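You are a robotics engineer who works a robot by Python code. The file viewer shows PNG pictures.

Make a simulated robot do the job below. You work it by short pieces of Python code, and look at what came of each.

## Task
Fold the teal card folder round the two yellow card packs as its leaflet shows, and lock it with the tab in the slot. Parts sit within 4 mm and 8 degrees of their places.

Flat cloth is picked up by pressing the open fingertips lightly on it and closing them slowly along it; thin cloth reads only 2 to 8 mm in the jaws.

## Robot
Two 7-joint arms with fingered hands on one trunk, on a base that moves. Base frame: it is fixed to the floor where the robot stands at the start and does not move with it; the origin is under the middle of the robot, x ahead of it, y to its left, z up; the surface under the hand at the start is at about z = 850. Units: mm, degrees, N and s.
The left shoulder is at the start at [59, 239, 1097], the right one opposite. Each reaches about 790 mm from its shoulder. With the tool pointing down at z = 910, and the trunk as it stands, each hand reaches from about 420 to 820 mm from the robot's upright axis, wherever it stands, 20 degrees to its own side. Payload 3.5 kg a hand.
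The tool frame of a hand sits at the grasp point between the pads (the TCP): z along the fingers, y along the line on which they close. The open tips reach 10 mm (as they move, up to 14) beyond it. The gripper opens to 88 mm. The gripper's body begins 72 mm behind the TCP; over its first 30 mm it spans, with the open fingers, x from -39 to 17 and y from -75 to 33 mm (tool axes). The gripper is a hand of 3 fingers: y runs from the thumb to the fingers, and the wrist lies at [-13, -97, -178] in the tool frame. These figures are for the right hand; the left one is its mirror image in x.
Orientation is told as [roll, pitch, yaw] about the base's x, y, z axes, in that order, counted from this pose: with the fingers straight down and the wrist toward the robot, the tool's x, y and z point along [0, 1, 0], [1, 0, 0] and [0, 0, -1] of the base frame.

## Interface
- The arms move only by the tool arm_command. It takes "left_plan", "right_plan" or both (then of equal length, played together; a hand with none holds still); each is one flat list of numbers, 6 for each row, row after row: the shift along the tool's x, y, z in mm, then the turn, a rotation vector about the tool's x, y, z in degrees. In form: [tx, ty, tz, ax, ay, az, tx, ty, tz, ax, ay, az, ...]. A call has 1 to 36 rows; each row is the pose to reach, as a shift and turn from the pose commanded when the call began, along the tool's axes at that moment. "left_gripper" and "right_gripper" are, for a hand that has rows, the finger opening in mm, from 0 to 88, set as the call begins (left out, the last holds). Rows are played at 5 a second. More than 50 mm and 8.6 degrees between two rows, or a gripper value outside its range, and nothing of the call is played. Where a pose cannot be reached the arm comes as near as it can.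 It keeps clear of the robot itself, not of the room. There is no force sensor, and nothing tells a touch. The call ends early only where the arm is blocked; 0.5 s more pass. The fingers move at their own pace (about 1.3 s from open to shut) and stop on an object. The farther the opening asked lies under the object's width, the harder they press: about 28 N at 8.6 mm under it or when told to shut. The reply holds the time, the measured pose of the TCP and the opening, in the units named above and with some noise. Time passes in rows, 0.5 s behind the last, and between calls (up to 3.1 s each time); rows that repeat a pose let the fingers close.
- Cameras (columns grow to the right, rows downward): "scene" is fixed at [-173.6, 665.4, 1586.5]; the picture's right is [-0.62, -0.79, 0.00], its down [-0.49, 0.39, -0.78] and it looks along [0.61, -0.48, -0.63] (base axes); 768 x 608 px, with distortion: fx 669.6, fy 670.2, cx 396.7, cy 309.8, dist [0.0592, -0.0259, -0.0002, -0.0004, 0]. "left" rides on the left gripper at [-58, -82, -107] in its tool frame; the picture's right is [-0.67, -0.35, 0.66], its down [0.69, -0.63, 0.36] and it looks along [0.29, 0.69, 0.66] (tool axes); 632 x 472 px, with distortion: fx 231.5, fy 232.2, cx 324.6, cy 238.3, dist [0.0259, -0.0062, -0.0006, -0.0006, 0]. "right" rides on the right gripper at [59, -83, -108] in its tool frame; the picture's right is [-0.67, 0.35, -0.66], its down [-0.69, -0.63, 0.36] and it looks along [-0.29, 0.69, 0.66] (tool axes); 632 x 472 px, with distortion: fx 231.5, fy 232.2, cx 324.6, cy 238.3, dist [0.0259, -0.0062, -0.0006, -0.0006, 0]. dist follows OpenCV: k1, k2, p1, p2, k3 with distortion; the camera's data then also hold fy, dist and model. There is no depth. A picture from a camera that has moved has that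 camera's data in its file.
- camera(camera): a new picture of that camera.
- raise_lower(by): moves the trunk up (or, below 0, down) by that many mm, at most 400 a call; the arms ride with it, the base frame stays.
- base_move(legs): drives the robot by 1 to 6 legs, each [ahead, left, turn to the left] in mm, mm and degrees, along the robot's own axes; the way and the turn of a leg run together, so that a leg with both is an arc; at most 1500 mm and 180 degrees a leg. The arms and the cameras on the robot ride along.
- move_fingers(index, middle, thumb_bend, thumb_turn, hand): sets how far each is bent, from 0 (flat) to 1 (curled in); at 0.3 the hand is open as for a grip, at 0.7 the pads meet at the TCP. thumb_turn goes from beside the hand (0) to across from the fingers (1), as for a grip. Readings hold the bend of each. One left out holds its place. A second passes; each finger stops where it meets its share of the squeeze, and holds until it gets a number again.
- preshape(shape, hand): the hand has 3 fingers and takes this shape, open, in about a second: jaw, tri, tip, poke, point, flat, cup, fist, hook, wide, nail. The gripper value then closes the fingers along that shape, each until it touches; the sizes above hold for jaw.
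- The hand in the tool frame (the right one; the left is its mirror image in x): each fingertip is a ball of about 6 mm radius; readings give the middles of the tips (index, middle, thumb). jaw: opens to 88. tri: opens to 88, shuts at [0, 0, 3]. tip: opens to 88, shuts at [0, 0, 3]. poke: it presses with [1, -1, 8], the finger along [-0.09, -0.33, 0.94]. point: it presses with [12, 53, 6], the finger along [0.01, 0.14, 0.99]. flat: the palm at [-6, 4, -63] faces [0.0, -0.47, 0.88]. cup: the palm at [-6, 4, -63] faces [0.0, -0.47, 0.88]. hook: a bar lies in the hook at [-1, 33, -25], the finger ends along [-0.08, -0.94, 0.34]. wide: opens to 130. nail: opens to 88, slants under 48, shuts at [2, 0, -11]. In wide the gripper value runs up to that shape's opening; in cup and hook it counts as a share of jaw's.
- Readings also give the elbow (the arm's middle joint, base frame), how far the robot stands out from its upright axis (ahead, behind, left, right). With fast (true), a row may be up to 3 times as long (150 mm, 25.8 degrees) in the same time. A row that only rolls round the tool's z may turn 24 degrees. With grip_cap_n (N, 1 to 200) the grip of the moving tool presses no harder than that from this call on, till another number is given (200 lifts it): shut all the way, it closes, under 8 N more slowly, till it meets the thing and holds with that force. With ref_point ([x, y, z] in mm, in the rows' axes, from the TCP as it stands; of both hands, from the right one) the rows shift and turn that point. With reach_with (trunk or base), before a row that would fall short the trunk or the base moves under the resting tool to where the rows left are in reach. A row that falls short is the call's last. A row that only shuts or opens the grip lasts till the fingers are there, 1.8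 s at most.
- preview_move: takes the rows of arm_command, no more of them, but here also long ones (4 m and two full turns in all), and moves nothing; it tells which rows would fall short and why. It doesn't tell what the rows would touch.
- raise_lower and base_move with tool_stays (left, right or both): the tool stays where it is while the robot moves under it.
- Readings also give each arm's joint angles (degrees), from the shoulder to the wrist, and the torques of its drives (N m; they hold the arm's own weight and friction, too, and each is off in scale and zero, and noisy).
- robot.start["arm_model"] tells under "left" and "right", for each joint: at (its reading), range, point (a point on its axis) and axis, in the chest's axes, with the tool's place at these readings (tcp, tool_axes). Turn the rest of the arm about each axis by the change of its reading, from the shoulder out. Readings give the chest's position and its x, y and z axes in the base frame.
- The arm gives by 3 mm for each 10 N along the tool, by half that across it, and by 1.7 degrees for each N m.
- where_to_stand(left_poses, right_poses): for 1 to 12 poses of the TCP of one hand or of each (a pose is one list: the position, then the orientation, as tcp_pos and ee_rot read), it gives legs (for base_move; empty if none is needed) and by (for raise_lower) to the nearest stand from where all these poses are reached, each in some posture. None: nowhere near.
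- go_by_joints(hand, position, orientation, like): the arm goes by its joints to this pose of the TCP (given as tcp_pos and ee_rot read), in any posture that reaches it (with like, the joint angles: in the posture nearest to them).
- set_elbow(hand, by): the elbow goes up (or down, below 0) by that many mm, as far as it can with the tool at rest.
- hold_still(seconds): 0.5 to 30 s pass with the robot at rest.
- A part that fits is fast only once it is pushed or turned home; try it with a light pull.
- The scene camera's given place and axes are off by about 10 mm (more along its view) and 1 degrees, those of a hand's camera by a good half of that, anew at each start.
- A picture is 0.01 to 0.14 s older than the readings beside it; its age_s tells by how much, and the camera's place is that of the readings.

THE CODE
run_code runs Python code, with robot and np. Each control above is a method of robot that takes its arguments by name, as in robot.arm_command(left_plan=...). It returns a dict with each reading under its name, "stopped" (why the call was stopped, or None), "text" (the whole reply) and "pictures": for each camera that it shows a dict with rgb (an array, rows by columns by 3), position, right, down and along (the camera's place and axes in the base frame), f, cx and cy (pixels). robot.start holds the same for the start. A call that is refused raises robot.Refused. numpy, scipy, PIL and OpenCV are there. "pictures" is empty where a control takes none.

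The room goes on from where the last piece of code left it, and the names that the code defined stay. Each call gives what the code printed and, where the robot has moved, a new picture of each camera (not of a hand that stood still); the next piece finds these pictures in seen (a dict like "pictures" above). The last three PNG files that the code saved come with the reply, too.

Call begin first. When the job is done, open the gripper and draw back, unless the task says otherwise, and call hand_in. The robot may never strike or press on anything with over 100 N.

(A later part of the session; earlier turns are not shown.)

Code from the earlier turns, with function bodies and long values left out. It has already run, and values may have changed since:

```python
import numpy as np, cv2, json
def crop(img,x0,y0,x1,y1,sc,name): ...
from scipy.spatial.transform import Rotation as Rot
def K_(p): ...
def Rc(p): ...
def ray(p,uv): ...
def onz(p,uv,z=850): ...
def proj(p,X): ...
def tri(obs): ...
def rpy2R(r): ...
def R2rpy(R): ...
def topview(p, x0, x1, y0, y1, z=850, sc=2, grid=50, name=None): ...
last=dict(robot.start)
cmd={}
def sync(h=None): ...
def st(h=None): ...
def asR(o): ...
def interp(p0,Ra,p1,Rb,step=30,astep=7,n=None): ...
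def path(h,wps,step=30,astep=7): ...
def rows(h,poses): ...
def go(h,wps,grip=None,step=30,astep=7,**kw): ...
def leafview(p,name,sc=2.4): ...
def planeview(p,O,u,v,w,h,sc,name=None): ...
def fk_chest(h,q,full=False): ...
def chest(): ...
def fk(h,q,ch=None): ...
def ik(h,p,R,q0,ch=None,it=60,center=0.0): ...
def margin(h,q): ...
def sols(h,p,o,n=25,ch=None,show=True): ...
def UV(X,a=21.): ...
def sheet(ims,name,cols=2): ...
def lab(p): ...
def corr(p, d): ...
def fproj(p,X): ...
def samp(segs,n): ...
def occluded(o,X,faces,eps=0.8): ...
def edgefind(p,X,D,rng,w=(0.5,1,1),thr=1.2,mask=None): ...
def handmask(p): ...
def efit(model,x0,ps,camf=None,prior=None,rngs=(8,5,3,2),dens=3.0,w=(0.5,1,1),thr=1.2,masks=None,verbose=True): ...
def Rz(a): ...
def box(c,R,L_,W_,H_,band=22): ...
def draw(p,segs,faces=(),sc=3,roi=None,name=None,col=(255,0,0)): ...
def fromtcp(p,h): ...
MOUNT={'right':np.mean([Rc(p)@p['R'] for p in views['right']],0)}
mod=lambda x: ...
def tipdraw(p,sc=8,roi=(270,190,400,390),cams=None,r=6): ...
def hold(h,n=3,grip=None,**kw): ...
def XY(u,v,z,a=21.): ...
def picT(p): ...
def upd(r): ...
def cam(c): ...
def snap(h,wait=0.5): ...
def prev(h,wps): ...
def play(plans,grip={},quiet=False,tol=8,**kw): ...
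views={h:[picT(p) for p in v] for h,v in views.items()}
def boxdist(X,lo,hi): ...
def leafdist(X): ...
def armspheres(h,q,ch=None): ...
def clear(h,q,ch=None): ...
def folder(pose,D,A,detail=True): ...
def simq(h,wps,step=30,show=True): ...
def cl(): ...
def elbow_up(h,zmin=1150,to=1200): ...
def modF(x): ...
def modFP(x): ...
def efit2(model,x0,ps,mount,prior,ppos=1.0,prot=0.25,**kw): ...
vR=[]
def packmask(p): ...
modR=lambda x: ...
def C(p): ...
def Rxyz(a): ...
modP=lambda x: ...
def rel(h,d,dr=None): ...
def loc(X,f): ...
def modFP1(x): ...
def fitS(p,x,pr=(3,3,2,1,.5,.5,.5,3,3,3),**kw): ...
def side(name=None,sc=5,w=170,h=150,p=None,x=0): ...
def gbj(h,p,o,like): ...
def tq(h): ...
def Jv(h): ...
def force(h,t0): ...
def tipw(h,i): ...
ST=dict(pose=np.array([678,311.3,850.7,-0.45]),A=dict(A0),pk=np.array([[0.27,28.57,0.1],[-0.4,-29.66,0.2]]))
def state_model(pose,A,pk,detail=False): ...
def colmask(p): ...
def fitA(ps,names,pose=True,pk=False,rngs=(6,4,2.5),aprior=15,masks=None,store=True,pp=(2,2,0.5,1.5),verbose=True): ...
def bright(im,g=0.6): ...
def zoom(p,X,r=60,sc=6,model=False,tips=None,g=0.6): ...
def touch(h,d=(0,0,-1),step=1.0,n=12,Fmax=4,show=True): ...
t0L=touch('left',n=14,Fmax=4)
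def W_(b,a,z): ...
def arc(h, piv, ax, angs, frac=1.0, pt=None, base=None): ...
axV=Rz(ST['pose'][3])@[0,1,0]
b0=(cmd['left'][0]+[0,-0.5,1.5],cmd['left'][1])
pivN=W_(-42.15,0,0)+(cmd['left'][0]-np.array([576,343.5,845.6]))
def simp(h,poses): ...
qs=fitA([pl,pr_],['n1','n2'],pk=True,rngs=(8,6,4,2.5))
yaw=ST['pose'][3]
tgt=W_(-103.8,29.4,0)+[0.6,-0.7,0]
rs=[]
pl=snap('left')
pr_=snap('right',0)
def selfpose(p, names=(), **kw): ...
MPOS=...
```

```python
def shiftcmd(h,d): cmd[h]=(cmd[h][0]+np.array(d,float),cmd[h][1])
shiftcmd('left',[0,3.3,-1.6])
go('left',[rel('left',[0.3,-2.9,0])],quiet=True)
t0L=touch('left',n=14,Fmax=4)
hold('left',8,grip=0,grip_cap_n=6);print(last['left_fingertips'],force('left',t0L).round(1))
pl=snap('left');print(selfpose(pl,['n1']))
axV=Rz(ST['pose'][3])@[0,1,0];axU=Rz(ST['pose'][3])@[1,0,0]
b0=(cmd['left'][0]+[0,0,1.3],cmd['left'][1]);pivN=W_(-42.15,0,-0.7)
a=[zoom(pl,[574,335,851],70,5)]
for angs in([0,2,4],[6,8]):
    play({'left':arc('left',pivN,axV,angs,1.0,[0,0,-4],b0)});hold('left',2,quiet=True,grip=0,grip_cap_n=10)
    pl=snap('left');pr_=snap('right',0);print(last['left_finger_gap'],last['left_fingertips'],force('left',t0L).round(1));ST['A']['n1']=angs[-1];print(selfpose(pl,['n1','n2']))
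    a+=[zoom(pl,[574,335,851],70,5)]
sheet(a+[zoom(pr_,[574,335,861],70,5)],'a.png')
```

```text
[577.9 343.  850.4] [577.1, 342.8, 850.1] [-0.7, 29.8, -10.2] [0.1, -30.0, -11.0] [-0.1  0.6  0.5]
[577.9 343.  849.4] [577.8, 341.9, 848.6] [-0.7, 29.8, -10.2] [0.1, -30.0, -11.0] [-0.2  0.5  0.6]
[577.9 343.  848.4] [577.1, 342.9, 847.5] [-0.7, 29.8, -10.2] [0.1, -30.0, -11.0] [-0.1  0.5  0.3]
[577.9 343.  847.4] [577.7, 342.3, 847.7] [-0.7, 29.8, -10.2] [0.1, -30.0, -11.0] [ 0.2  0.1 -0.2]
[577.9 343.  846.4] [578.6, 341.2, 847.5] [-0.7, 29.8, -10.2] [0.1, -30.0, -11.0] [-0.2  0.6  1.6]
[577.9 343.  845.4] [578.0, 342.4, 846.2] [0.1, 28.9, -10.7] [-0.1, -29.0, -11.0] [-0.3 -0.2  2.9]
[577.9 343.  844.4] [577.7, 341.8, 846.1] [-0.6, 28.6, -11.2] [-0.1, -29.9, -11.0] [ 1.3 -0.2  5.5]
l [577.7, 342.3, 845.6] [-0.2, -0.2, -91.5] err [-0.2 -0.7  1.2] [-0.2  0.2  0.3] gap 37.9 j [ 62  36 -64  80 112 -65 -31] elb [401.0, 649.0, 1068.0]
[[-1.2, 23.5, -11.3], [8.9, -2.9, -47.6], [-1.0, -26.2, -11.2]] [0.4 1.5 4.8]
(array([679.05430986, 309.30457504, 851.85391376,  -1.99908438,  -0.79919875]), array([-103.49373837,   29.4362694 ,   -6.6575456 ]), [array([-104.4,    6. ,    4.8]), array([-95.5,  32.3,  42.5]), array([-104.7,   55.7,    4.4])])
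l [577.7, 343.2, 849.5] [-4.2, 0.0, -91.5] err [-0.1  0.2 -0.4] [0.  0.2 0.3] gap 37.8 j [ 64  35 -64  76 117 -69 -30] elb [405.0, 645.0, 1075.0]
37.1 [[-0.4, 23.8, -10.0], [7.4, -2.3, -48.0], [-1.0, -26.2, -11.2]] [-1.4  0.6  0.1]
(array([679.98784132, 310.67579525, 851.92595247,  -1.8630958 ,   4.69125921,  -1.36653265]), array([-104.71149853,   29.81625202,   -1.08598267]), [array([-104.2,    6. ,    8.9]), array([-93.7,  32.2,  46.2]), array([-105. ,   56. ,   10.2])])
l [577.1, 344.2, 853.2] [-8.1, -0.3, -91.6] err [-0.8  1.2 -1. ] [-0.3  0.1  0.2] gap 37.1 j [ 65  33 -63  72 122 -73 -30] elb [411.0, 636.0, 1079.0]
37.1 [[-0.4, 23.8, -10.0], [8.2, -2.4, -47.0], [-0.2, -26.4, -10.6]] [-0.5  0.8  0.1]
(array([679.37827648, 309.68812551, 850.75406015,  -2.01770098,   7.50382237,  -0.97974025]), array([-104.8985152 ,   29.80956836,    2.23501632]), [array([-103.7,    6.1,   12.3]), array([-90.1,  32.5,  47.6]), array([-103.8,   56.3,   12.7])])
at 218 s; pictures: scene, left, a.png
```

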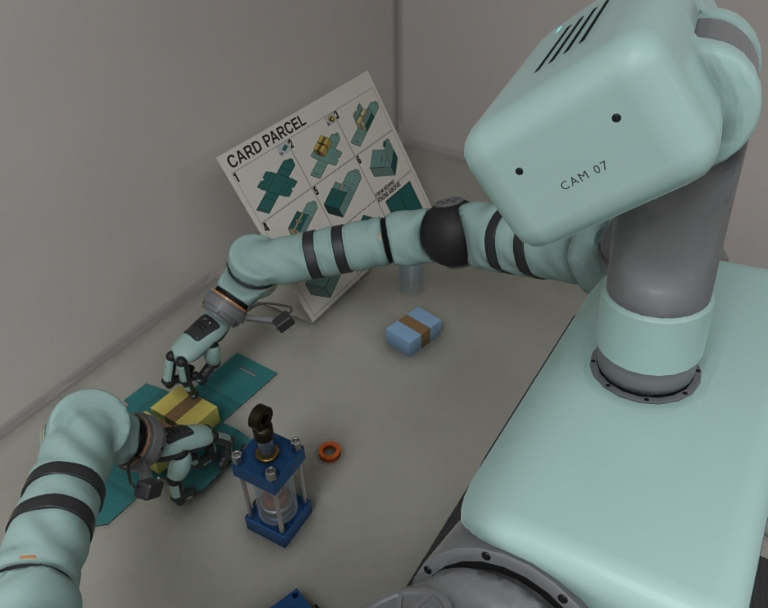

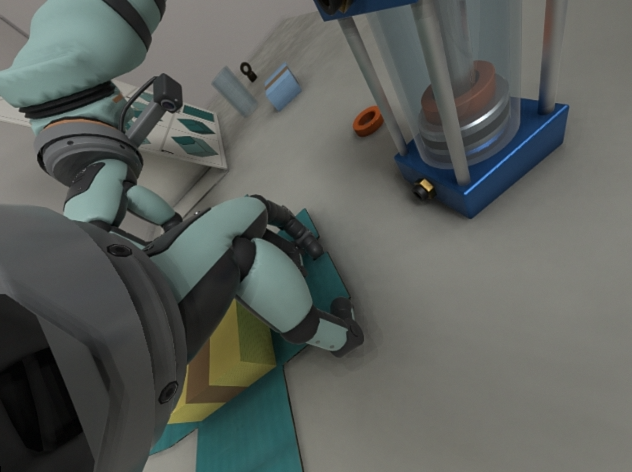

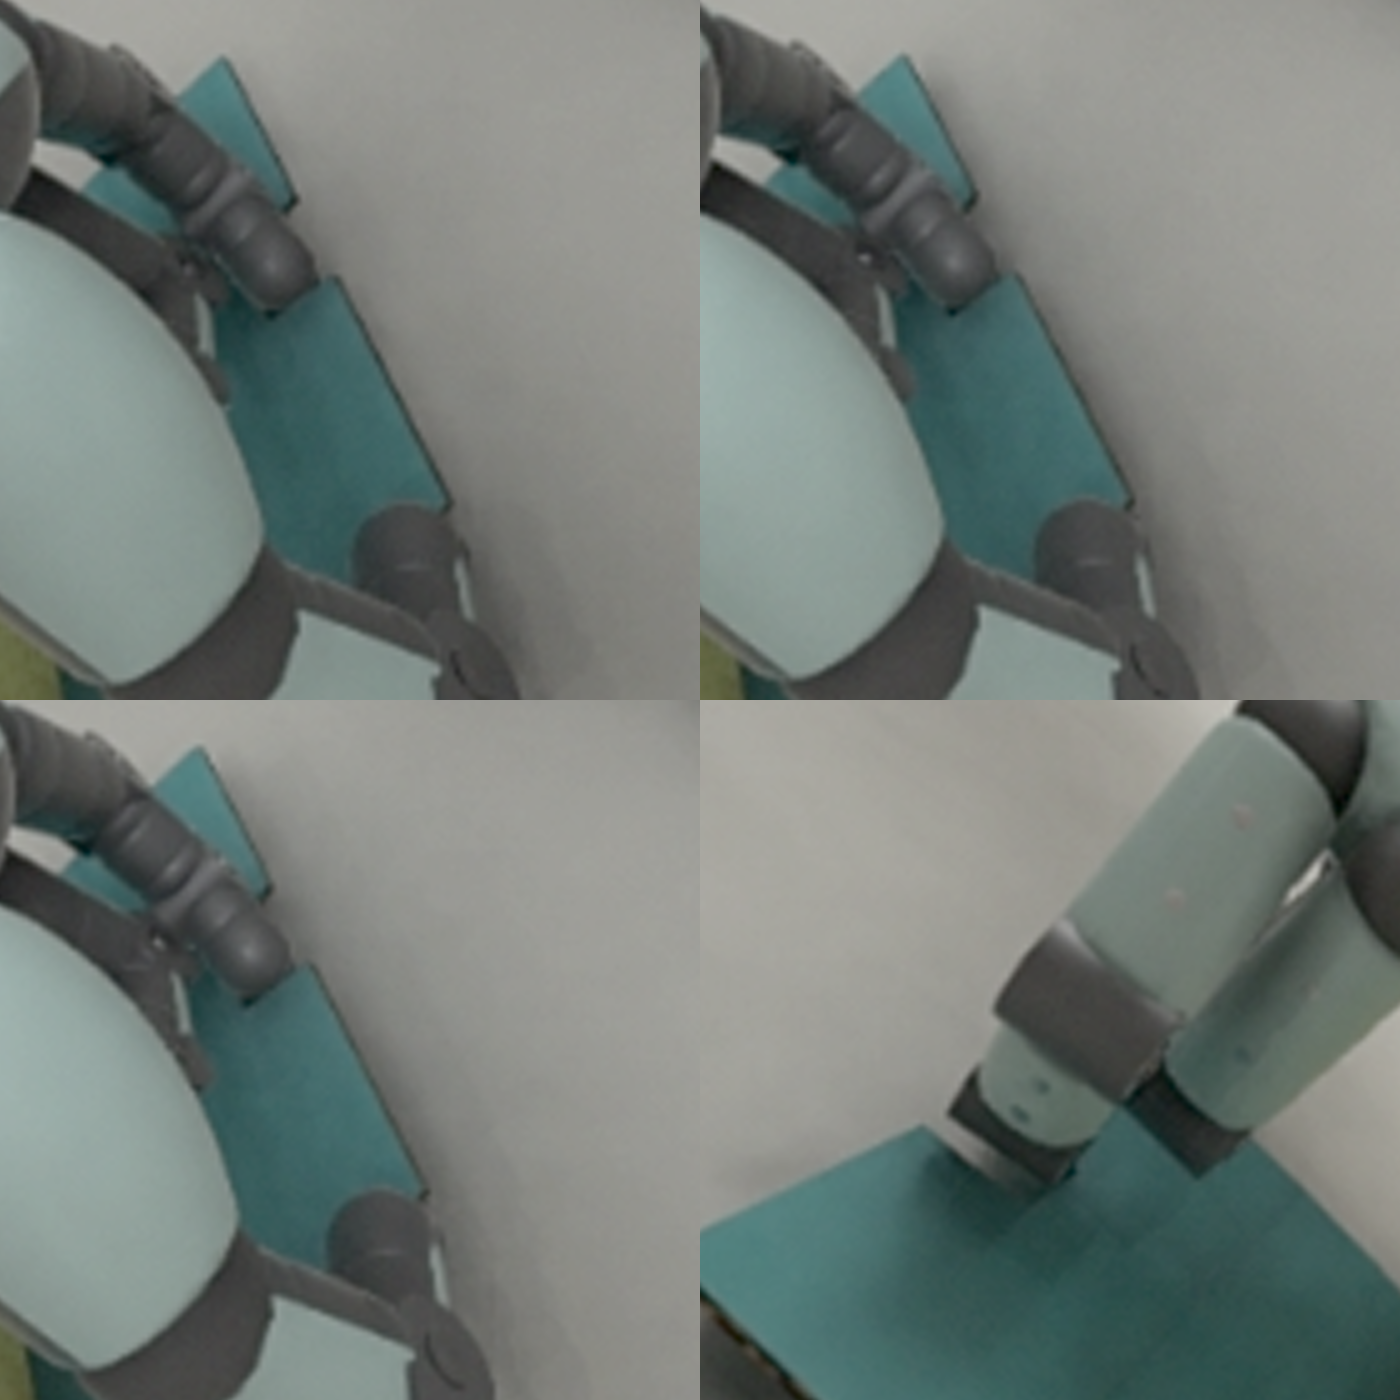

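```python
a=[]
def arcin(angs,inw,frac=1.0):
    out=[]
    for an,(p,R) in zip(angs,arc('left',pivN,axV,angs,frac,[0,0,-4],b0)):
        out.append((p+inw*(axU*np.cos(np.radians(an))-np.array([0,0,np.sin(np.radians(an))])),R))
    return out
for angs,inw in(([10,12],0.7),([14,16],1.2),([18,20],1.5),([22,24],1.5)):
    play({'left':arcin(angs,inw)})
    pl=snap('left');print(last['left_finger_gap'],last['left_fingertips'],force('left',t0L).round(1),clear('left',last['left_joint angles']))
    a+=[zoom(pl,last['left_tcp_pos'],70,5)]
    if last['left_finger_gap']<33: break
    ST['A']['n1']=angs[-1];x,tc,tp_=selfpose(pl,['n1','n2']);print(x.round(1),tp_)
sheet(a,'a.png')
```

```text
l [578.0, 343.0, 856.5] [-12.2, -0.1, -91.5] err [-1.   0.  -1.8] [-0.1  0.2  0.3] gap 37.2 j [ 66  32 -63  68 127 -78 -30] elb [413.0, 623.0, 1078.0]
36.9 [[-0.4, 23.8, -10.0], [8.6, -1.2, -48.0], [-1.3, -25.9, -11.1]] [-1.6  1.7  0. ] ('rods', 27)
[680.7 309.  850.   -2.   10.5   0.5] [array([-102.7,    5.9,   16.4]), array([-86. ,  31.1,  51.6]), array([-103.7,   55.6,   17.6])]
l [579.9, 343.1, 861.7] [-15.9, -0.2, -91.6] err [-0.3  0.2 -0.6] [-0.2 -0.1  0.2] gap 36.9 j [ 67  30 -63  63 132 -82 -29] elb [415.0, 614.0, 1081.0]
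36.9 [[-0.4, 23.8, -10.0], [7.3, -1.9, -49.1], [-1.3, -25.9, -11.1]] [-2.4  1.2 -0.8] ('rods', 30)
[680.3 309.5 850.1  -2.3  14.2   1.9] [array([-100.7,    6. ,   20.8]), array([-82.9,  32.1,  56.2]), array([-101.9,   55.7,   21.9])]
l [580.5, 342.2, 864.8] [-20.1, -0.1, -91.6] err [-1.  -0.7 -1.4] [-0.1  0.1  0.2] gap 37.5 j [ 69  27 -63  57 137 -88 -29] elb [427.0, 598.0, 1086.0]
37.5 [[-2.1, 25.0, -9.4], [7.3, -1.9, -49.1], [-1.3, -25.9, -11.1]] [-3.   2.5  0. ] ('rods', 32)
[681.4 310.  851.1  -2.4  16.1   5.1] [array([-100.8,    4.6,   24. ]), array([-78.7,  31.8,  58. ]), array([-100.2,   55.5,   25.2])]
l [582.5, 342.6, 868.9] [-24.2, -0.1, -91.8] err [-0.3 -0.3 -1.3] [-0.1  0.2 -0. ] gap 37.5 j [ 70  24 -63  50 142 -94 -28] elb [427.0, 584.0, 1086.0]
37.5 [[-2.1, 25.0, -9.4], [7.3, -1.9, -49.1], [-1.3, -25.9, -11.1]] [-3.  3.  0.] ('rods', 37)
[680.3 309.  849.7  -2.6  21.3   4.7] [array([-98.5,   4.5,  28.8]), array([-74. ,  31.8,  61.1]), array([-97.7,  55.4,  29.9])]
at 223 s; pictures: scene, left, a.png
```

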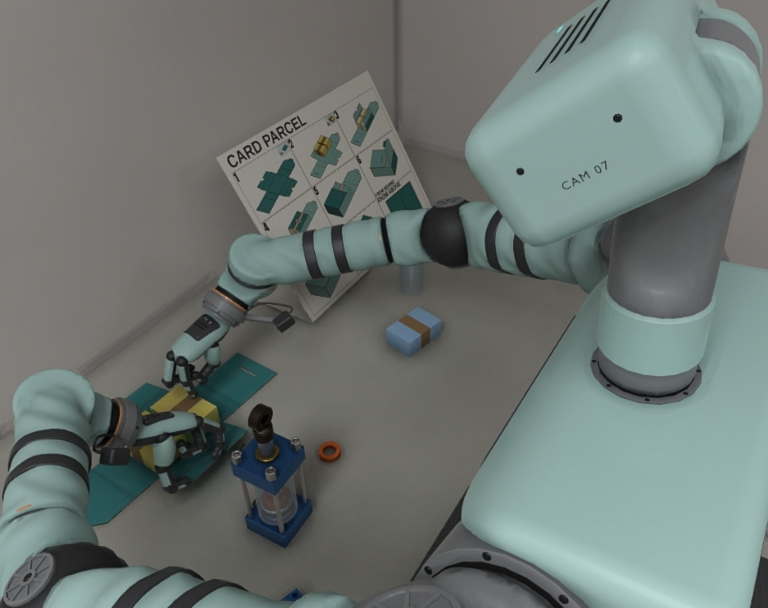

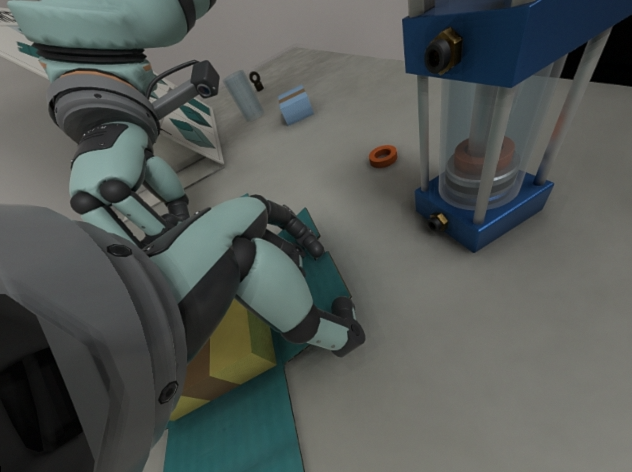

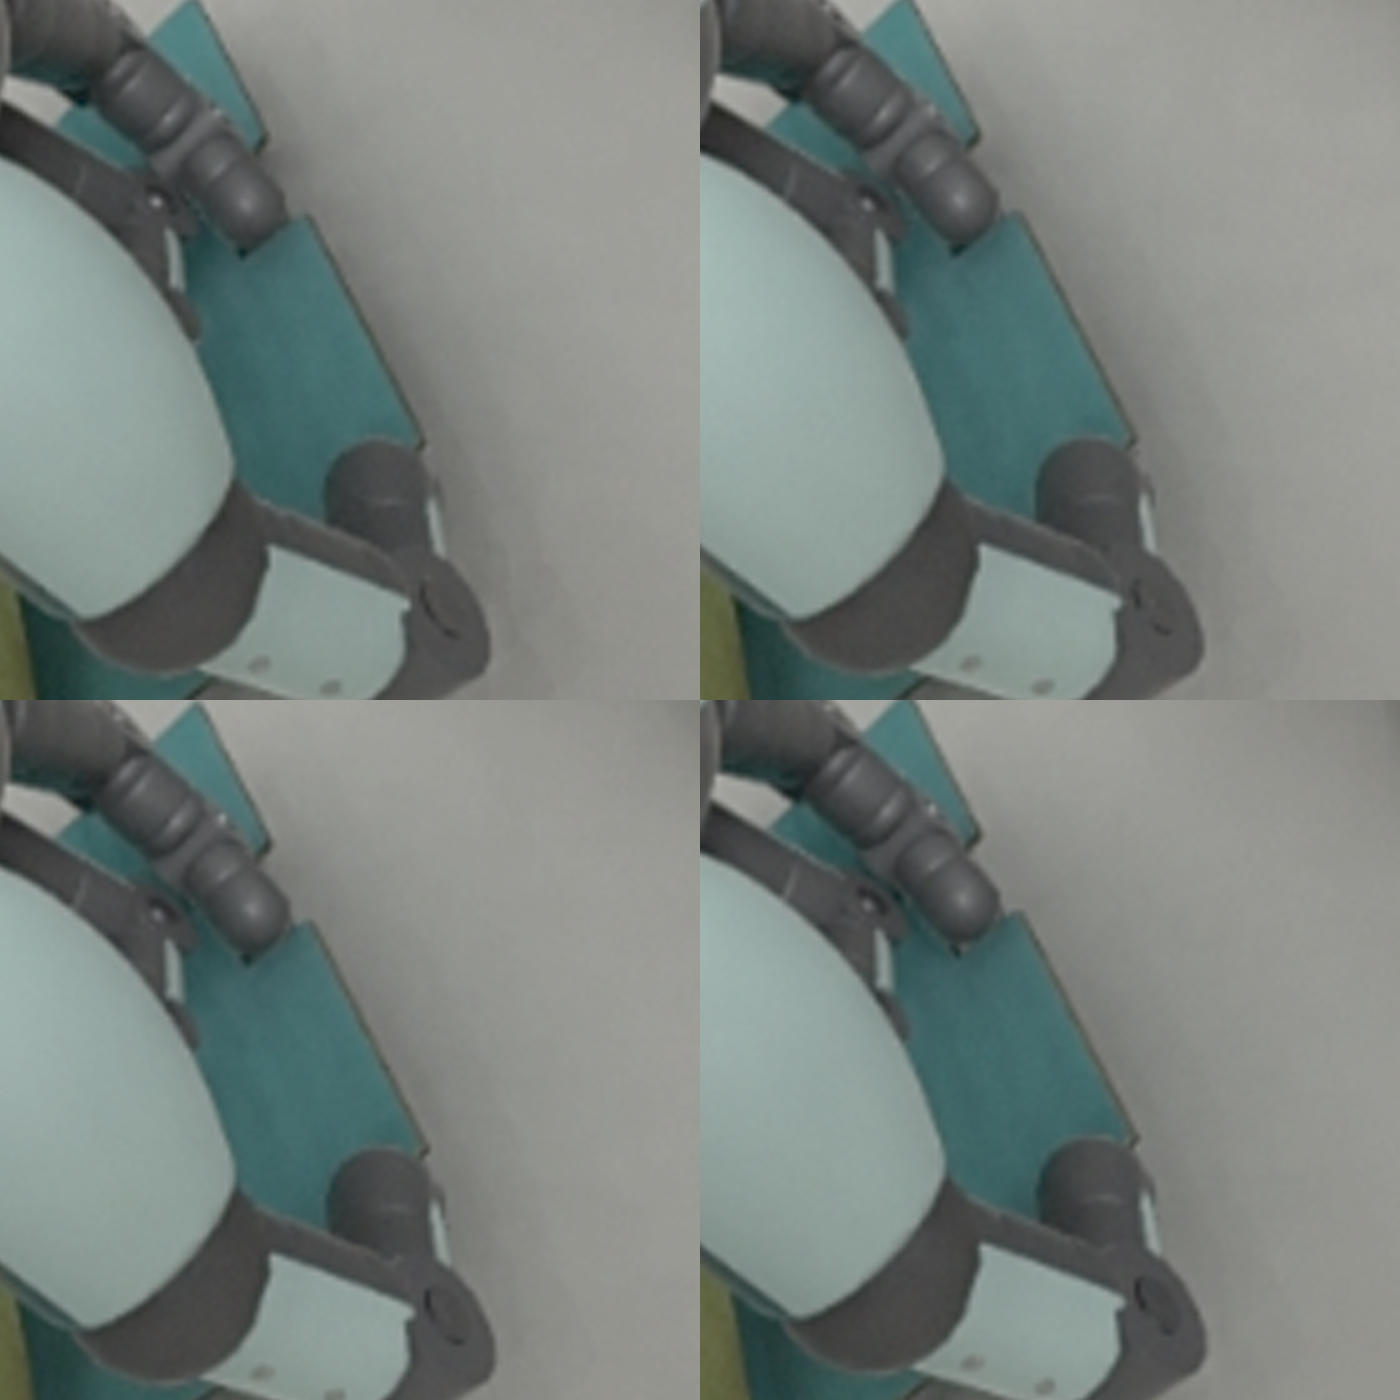

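```python
b1=cmd['left'];a=[]
def arc2(h,piv,ax,angs,tilts,pt,base,inw=0):
    p,R=base;pt=np.array(pt,float);X=p+R@pt;out=[];ax=np.array(ax,float)
    for an,ti in zip(angs,tilts):
        Y=Rot.from_rotvec(ax*np.radians(an)).as_matrix()@(X-piv);rad=Y-ax*(Y@ax);Y=Y-inw*rad/np.linalg.norm(rad)
        R2=Rot.from_rotvec(ax*np.radians(ti)).as_matrix()@R;out.append((piv+Y-R2@pt,R2))
    return out
plan=[([2.5,5],[1.5,3]),([7.5,10],[4,5]),([12.5,15],[5.5,6]),([17.5,20],[6,6]),([22.5,25],[6,6]),([27.5,30],[6,6])]
for o in simp('left',arc2('left',pivN,axV,[p[0][1] for p in plan],[p[1][1] for p in plan],[-1,0,-5.5],b1)): print(o)
for angs,tl in plan:
    play({'left':arc2('left',pivN,axV,angs,tl,[-1,0,-5.5],b1,0.3)})
    pl=snap('left');print(last['left_finger_gap'],last['left_fingertips'],force('left',t0L).round(1),clear('left',last['left_joint angles']))
    a+=[zoom(pl,last['left_tcp_pos'],70,4)]
    if last['left_finger_gap']<33: break
    ST['A']['n1']=angs[-1]+21;ST['A']['n2']=5;ST['pose']=np.array([680.3,309.5,850.7,-2.6]);x,tc,tp_=selfpose(pl,['n1','n2']);print(x.round(1),tp_)
sheet(a,'a.png',3)
```

```text
([72, 22, -63, 42, 146, -99, -28], np.float64(0.0), ('rods', 43))
([73, 19, -63, 37, 149, -103, -27], np.float64(0.0), ('rods', 50))
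([75, 18, -62, 32, 151, -106, -27], np.float64(0.0), ('rods', 57))
([76, 17, -62, 30, 152, -107, -27], np.float64(0.2), ('rods', 62))
([77, 15, -62, 26, 152, -109, -28], np.float64(0.0), ('rods', 69))
([78, 13, -62, 21, 153, -111, -29], np.float64(0.1), ('rods', 79))
l [584.2, 342.6, 873.6] [-27.2, 0.1, -91.4] err [-1.  -0.2 -1.1] [0.1 0.2 0.4] gap 37.5 j [ 72  22 -63  44 146 -98 -27] elb [427.0, 569.0, 1090.0]
37.5 [[-2.1, 25.0, -9.4], [7.3, -1.9, -49.1], [-1.3, -25.9, -11.1]] [-2.7  1.8 -0.2] ('rods', 42)
[680.4 309.8 850.5  -2.5  25.9   5.3] [array([-95.8,   4. ,  31.9]), array([-69.8,  31.4,  62.9]), array([-95.3,  54.9,  33. ])]
l [588.0, 343.7, 877.8] [-29.4, -0.1, -91.5] err [ 0.2  1.  -1.4] [-0.1  0.4  0.3] gap 37.5 j [  72   19  -59   38  146 -104  -25] elb [428.0, 555.0, 1092.0]
37.5 [[-2.1, 25.0, -9.4], [7.3, -1.9, -49.1], [-1.3, -25.9, -11.1]] [-2.   1.5 -0. ] ('rods', 45)
[680.5 310.3 850.7  -2.5  31.7   5.7] [array([-92.7,   4. ,  36.5]), array([-65.5,  31.4,  66.5]), array([-92. ,  55. ,  37.6])]
l [590.6, 342.5, 882.6] [-29.9, 0.2, -91.6] err [-0.3 -0.1 -0.8] [ 0.2 -0.1  0.2] gap 37.5 j [  73   18  -55   35  144 -108  -24] elb [430.0, 545.0, 1092.0]
37.5 [[-1.7, 24.4, -11.0], [7.3, -1.9, -49.1], [-0.9, -27.9, -11.2]] [-1.7  1.7  0.7] ('rods', 48)
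[679.9 309.5 851.3  -2.5  36.5   5.9] [array([-88.5,   4.9,  42.5]), array([-62.1,  31.6,  71. ]), array([-88.6,  57.2,  42.4])]
l [593.0, 342.7, 888.1] [-30.0, 0.2, -91.5] err [-1.5  0.2  0.9] [ 0.2 -0.   0.3] gap 37.5 j [  74   17  -55   33  145 -109  -24] elb [433.0, 540.0, 1093.0]
37.5 [[-1.7, 24.4, -11.0], [7.3, -1.9, -49.1], [-0.9, -27.9, -11.2]] [-1.8  2.2  0.3] ('rods', 53)
[681.2 308.4 851.   -2.6  42.    4.4] [array([-85.2,   4.8,  46. ]), array([-58.8,  31.6,  74.5]), array([-85.4,  57.1,  45.9])]
l [596.5, 342.8, 890.5] [-30.0, 0.2, -91.5] err [-1.9  0.4 -0.3] [ 0.2 -0.   0.3] gap 37.5 j [  75   16  -55   30  146 -110  -24] elb [434.0, 530.0, 1103.0]
37.5 [[-1.7, 24.4, -11.0], [7.3, -1.9, -49.1], [-0.9, -27.9, -11.2]] [-2.6  2.2  2. ] ('rods', 60)
[680.5 308.3 850.1  -2.8  40.5  15.9] [array([-81.4,   4.6,  49.6]), array([-55.1,  31.4,  78.1]), array([-81.7,  56.9,  49.5])]
l [604.1, 342.3, 892.6] [-30.1, 0.0, -91.3] err [ 1.6  0.  -1.3] [0.  0.1 0.5] gap 37.0 j [  76   14  -54   24  146 -112  -26] elb [437.0, 519.0, 1108.0]
36.7 [[-1.5, 23.2, -10.8], [7.3, -1.9, -49.1], [-1.8, -26.3, -11.6]] [-2.5  2.2  2.2] ('rods', 70)
[681.7 309.2 851.1  -3.1  46.1  14.3] [array([-76.3,   6.3,  52.5]), array([-50.3,  32.2,  81.3]), array([-77.7,  55.8,  53.4])]
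at 231 s; pictures: scene, left, a.png
```

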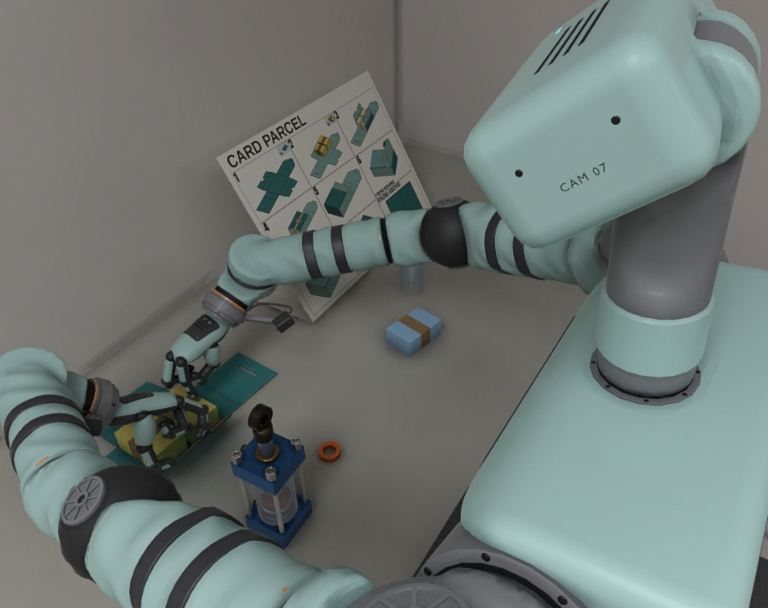

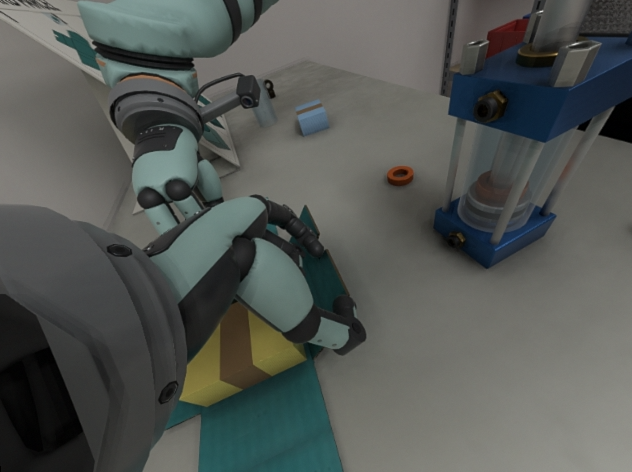

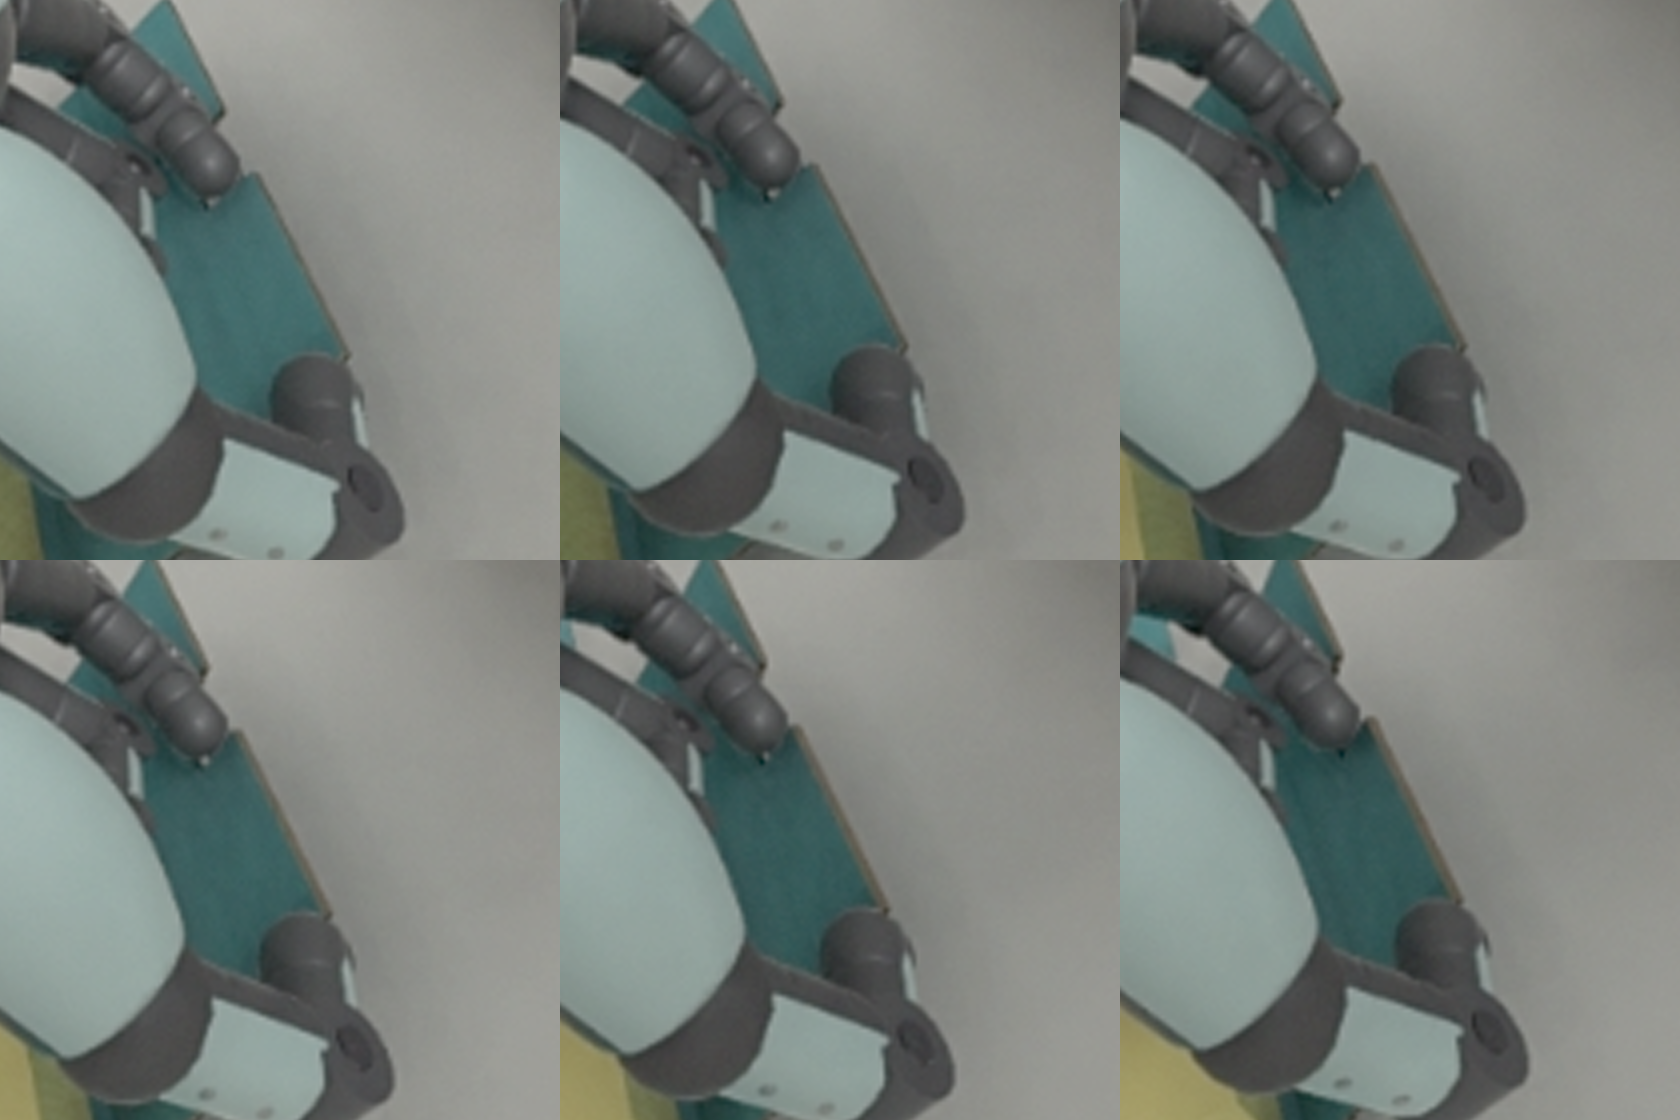

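```python
pr_=snap('right',0);ST['A']['n1']=48;ST['A']['n2']=12
qs=fitA([pl,pr_],['n1','n2'])
a=[zoom(pr_,[620,300,880],150,2.5,True)]
hold('left',6,grip=46)
p_,R_=cmd['left']
go('left',[(p_+[0,0,12],None,6),(p_+[-5,25,50],[-10,0,-90],12)]);elbow_up('left',1130,1170)
pl=snap('left');pr_=snap('right',0)
sheet(a+[zoom(pr_,[620,300,880],150,2.5,False)],'a.png')
```

```text
n [96, 281] med|r| 0.189 inl 0.95
pose [683.7 310.  850.9  -2.8] {'n1': 49.7, 'n2': 6.4} pk  dv [[0.0, 1.4, 0.0], [-1.0, 0.2, -0.4]]
l [603.8, 343.4, 891.8] [-30.1, 0.1, -91.5] err [ 1.3  1.1 -2.1] [0.1 0.1 0.3] gap 43.9 j [  76   14  -54   26  146 -112  -25] elb [435.0, 521.0, 1106.0]
l [596.0, 367.6, 941.7] [-10.2, -0.1, -89.8] err [-1.5  0.3 -2.2] [-0.1  0.2  0.2] gap 44.3 j [ 66  35 -47  74 126 -94 -16] elb [411.0, 642.0, 1090.0]
 elbow -> [426.0, 656.0, 1169.0] None
at 238 s; pictures: scene, left, a.png
```

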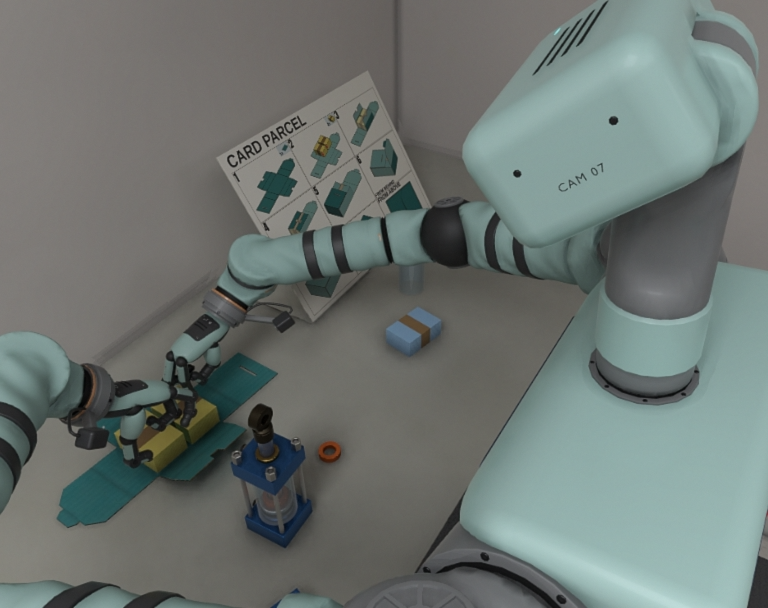

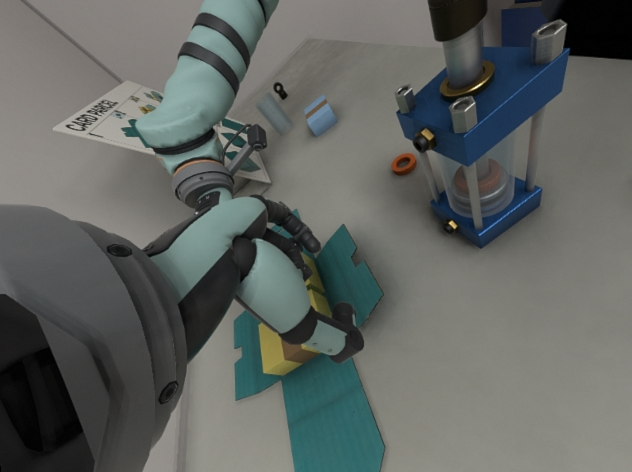

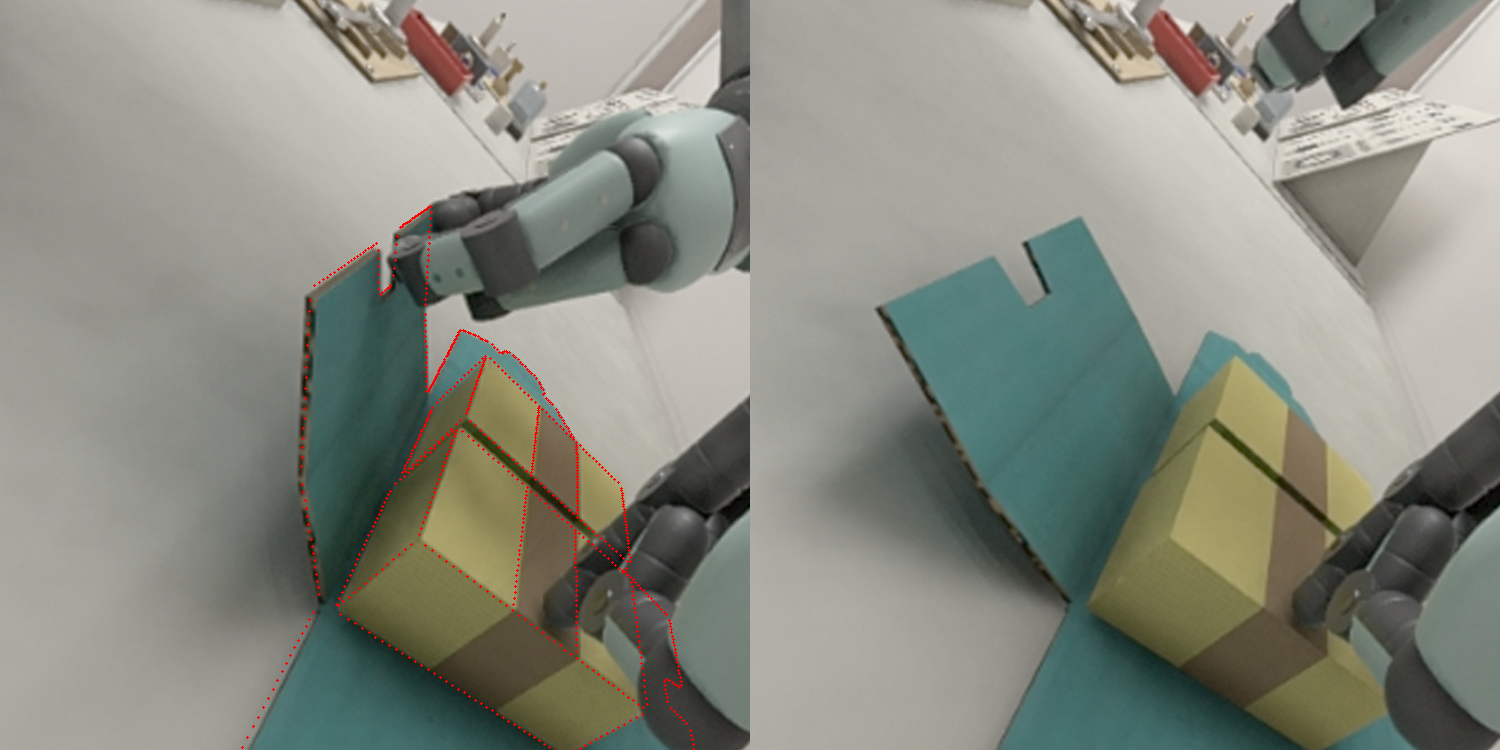

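```python
ST['A']['n1']=27;ST['A']['n2']=0;ST['pose']=np.array([681,310,850.7,-2.8])
qs=fitA([pl,pr_],['n1','n2'],pk=True,rngs=(10,8,6,4,2.5))
for q in qs: q['corrected']=True
sheet([zoom(qs[0],[620,335,861],140,2.5,True),zoom(qs[1],[620,315,861],175,2,True)],'a.png')
```

```text
n [203, 321] med|r| 0.187 inl 0.95
pose [683.2 309.4 850.7  -2.8] {'n1': 25.0, 'n2': 1.9} pk [  0.3  28.5  -0.1  -0.7 -29.5   0.3] dv [[-0.2, 0.7, -0.2], [-0.6, -0.2, -1.0]]
at 238 s; pictures: a.png
```

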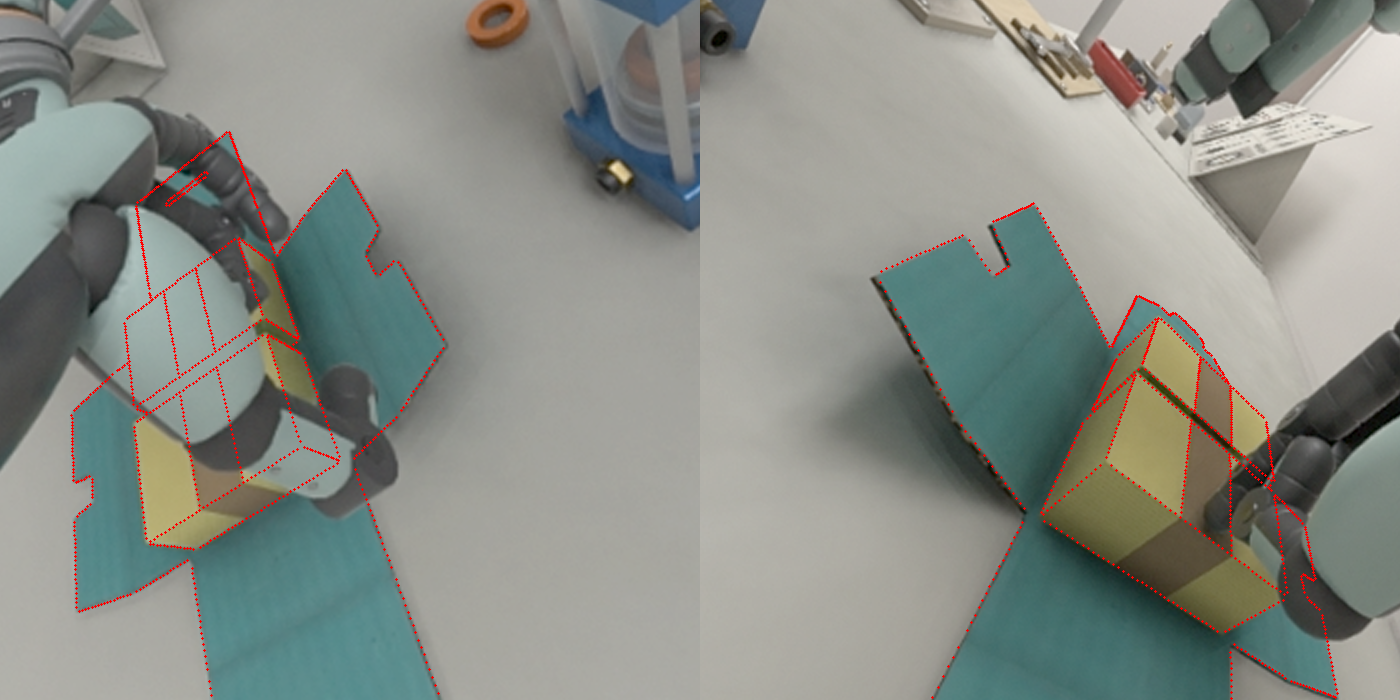

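```python
go('left',[([640,400,975],[0,0,-45]),([670,385,960],[0,0,0])]);cl()
def sideL(name=None,sc=4,w=190,h=150,x=0):
    p=snap('right');q=C(p);t=np.array(last['left_tcp_pos']);R=rpy2R(last['left_ee_rot'])
    im=bright(planeview(q,t+R@[x,w/2,-h+25],-R[:,1],R[:,2],w,h,sc))
    for tp in last['left_fingertips']: cv2.circle(im,(int((w/2-tp[1])*sc),int((tp[2]+h-25)*sc)),6*sc,(255,0,0),1)
    for k in range(-80,81,20): cv2.putText(im,str(k),(int((w/2-k)*sc)-8,im.shape[0]-4),0,0.4,(255,255,0),1)
    for k in range(-120,21,20): cv2.putText(im,str(k),(2,int((k+h-25)*sc)+4),0,0.4,(255,255,0),1)
    print(last['left_shape'],last['left_bend'],last['left_fingertips'])
    return im
ims=[sideL()];own=[snap('left',0)['rgb']]
upd(robot.move_fingers(thumb_bend=0.9,thumb_turn=0.6,hand='left'));ims.append(sideL());own.append(snap('left',0)['rgb'])
upd(robot.move_fingers(thumb_bend=0.3,thumb_turn=0.0,hand='left'));ims.append(sideL());own.append(snap('left',0)['rgb'])
upd(robot.preshape(shape='hook',hand='left'));ims.append(sideL());own.append(snap('left',0)['rgb'])
sheet(ims,'a.png');sheet(own,'b.png')
```

```text
l [668.9, 383.3, 959.4] [-0.4, 0.3, 0.5] err [-1.1 -1.7 -0.6] [-0.4  0.3  0.5] gap 44.3 j [ 102   42 -103   92   78  -64  105] elb [433.0, 626.0, 1259.0]
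clear {'left': ('cyltop', 72), 'right': ('leaf', 70)}
nail [0.56, 0.93, 0.38, 1.0] [[-0.9, 29.7, -10.9], [8.2, -2.3, -39.8], [-0.5, -29.1, -11.9]]
fingers [0.56, 0.93, 0.86, 1.0] [[-0.9, 29.7, -10.9], [8.2, -2.3, -39.8], [-12.2, 16.7, -20.0]]
fingers [0.56, 0.93, 0.33, 0.87] [[-0.9, 29.7, -10.9], [8.2, -2.3, -39.8], [-20.3, -41.4, 1.4]]
hook [0.59, 0.53, 0.75, 0.14] [[-7.1, 27.9, -14.2], [8.8, 30.9, -9.1], [-41.0, 40.4, -34.9]]
at 248 s; pictures: scene, left, a.png, b.png
```

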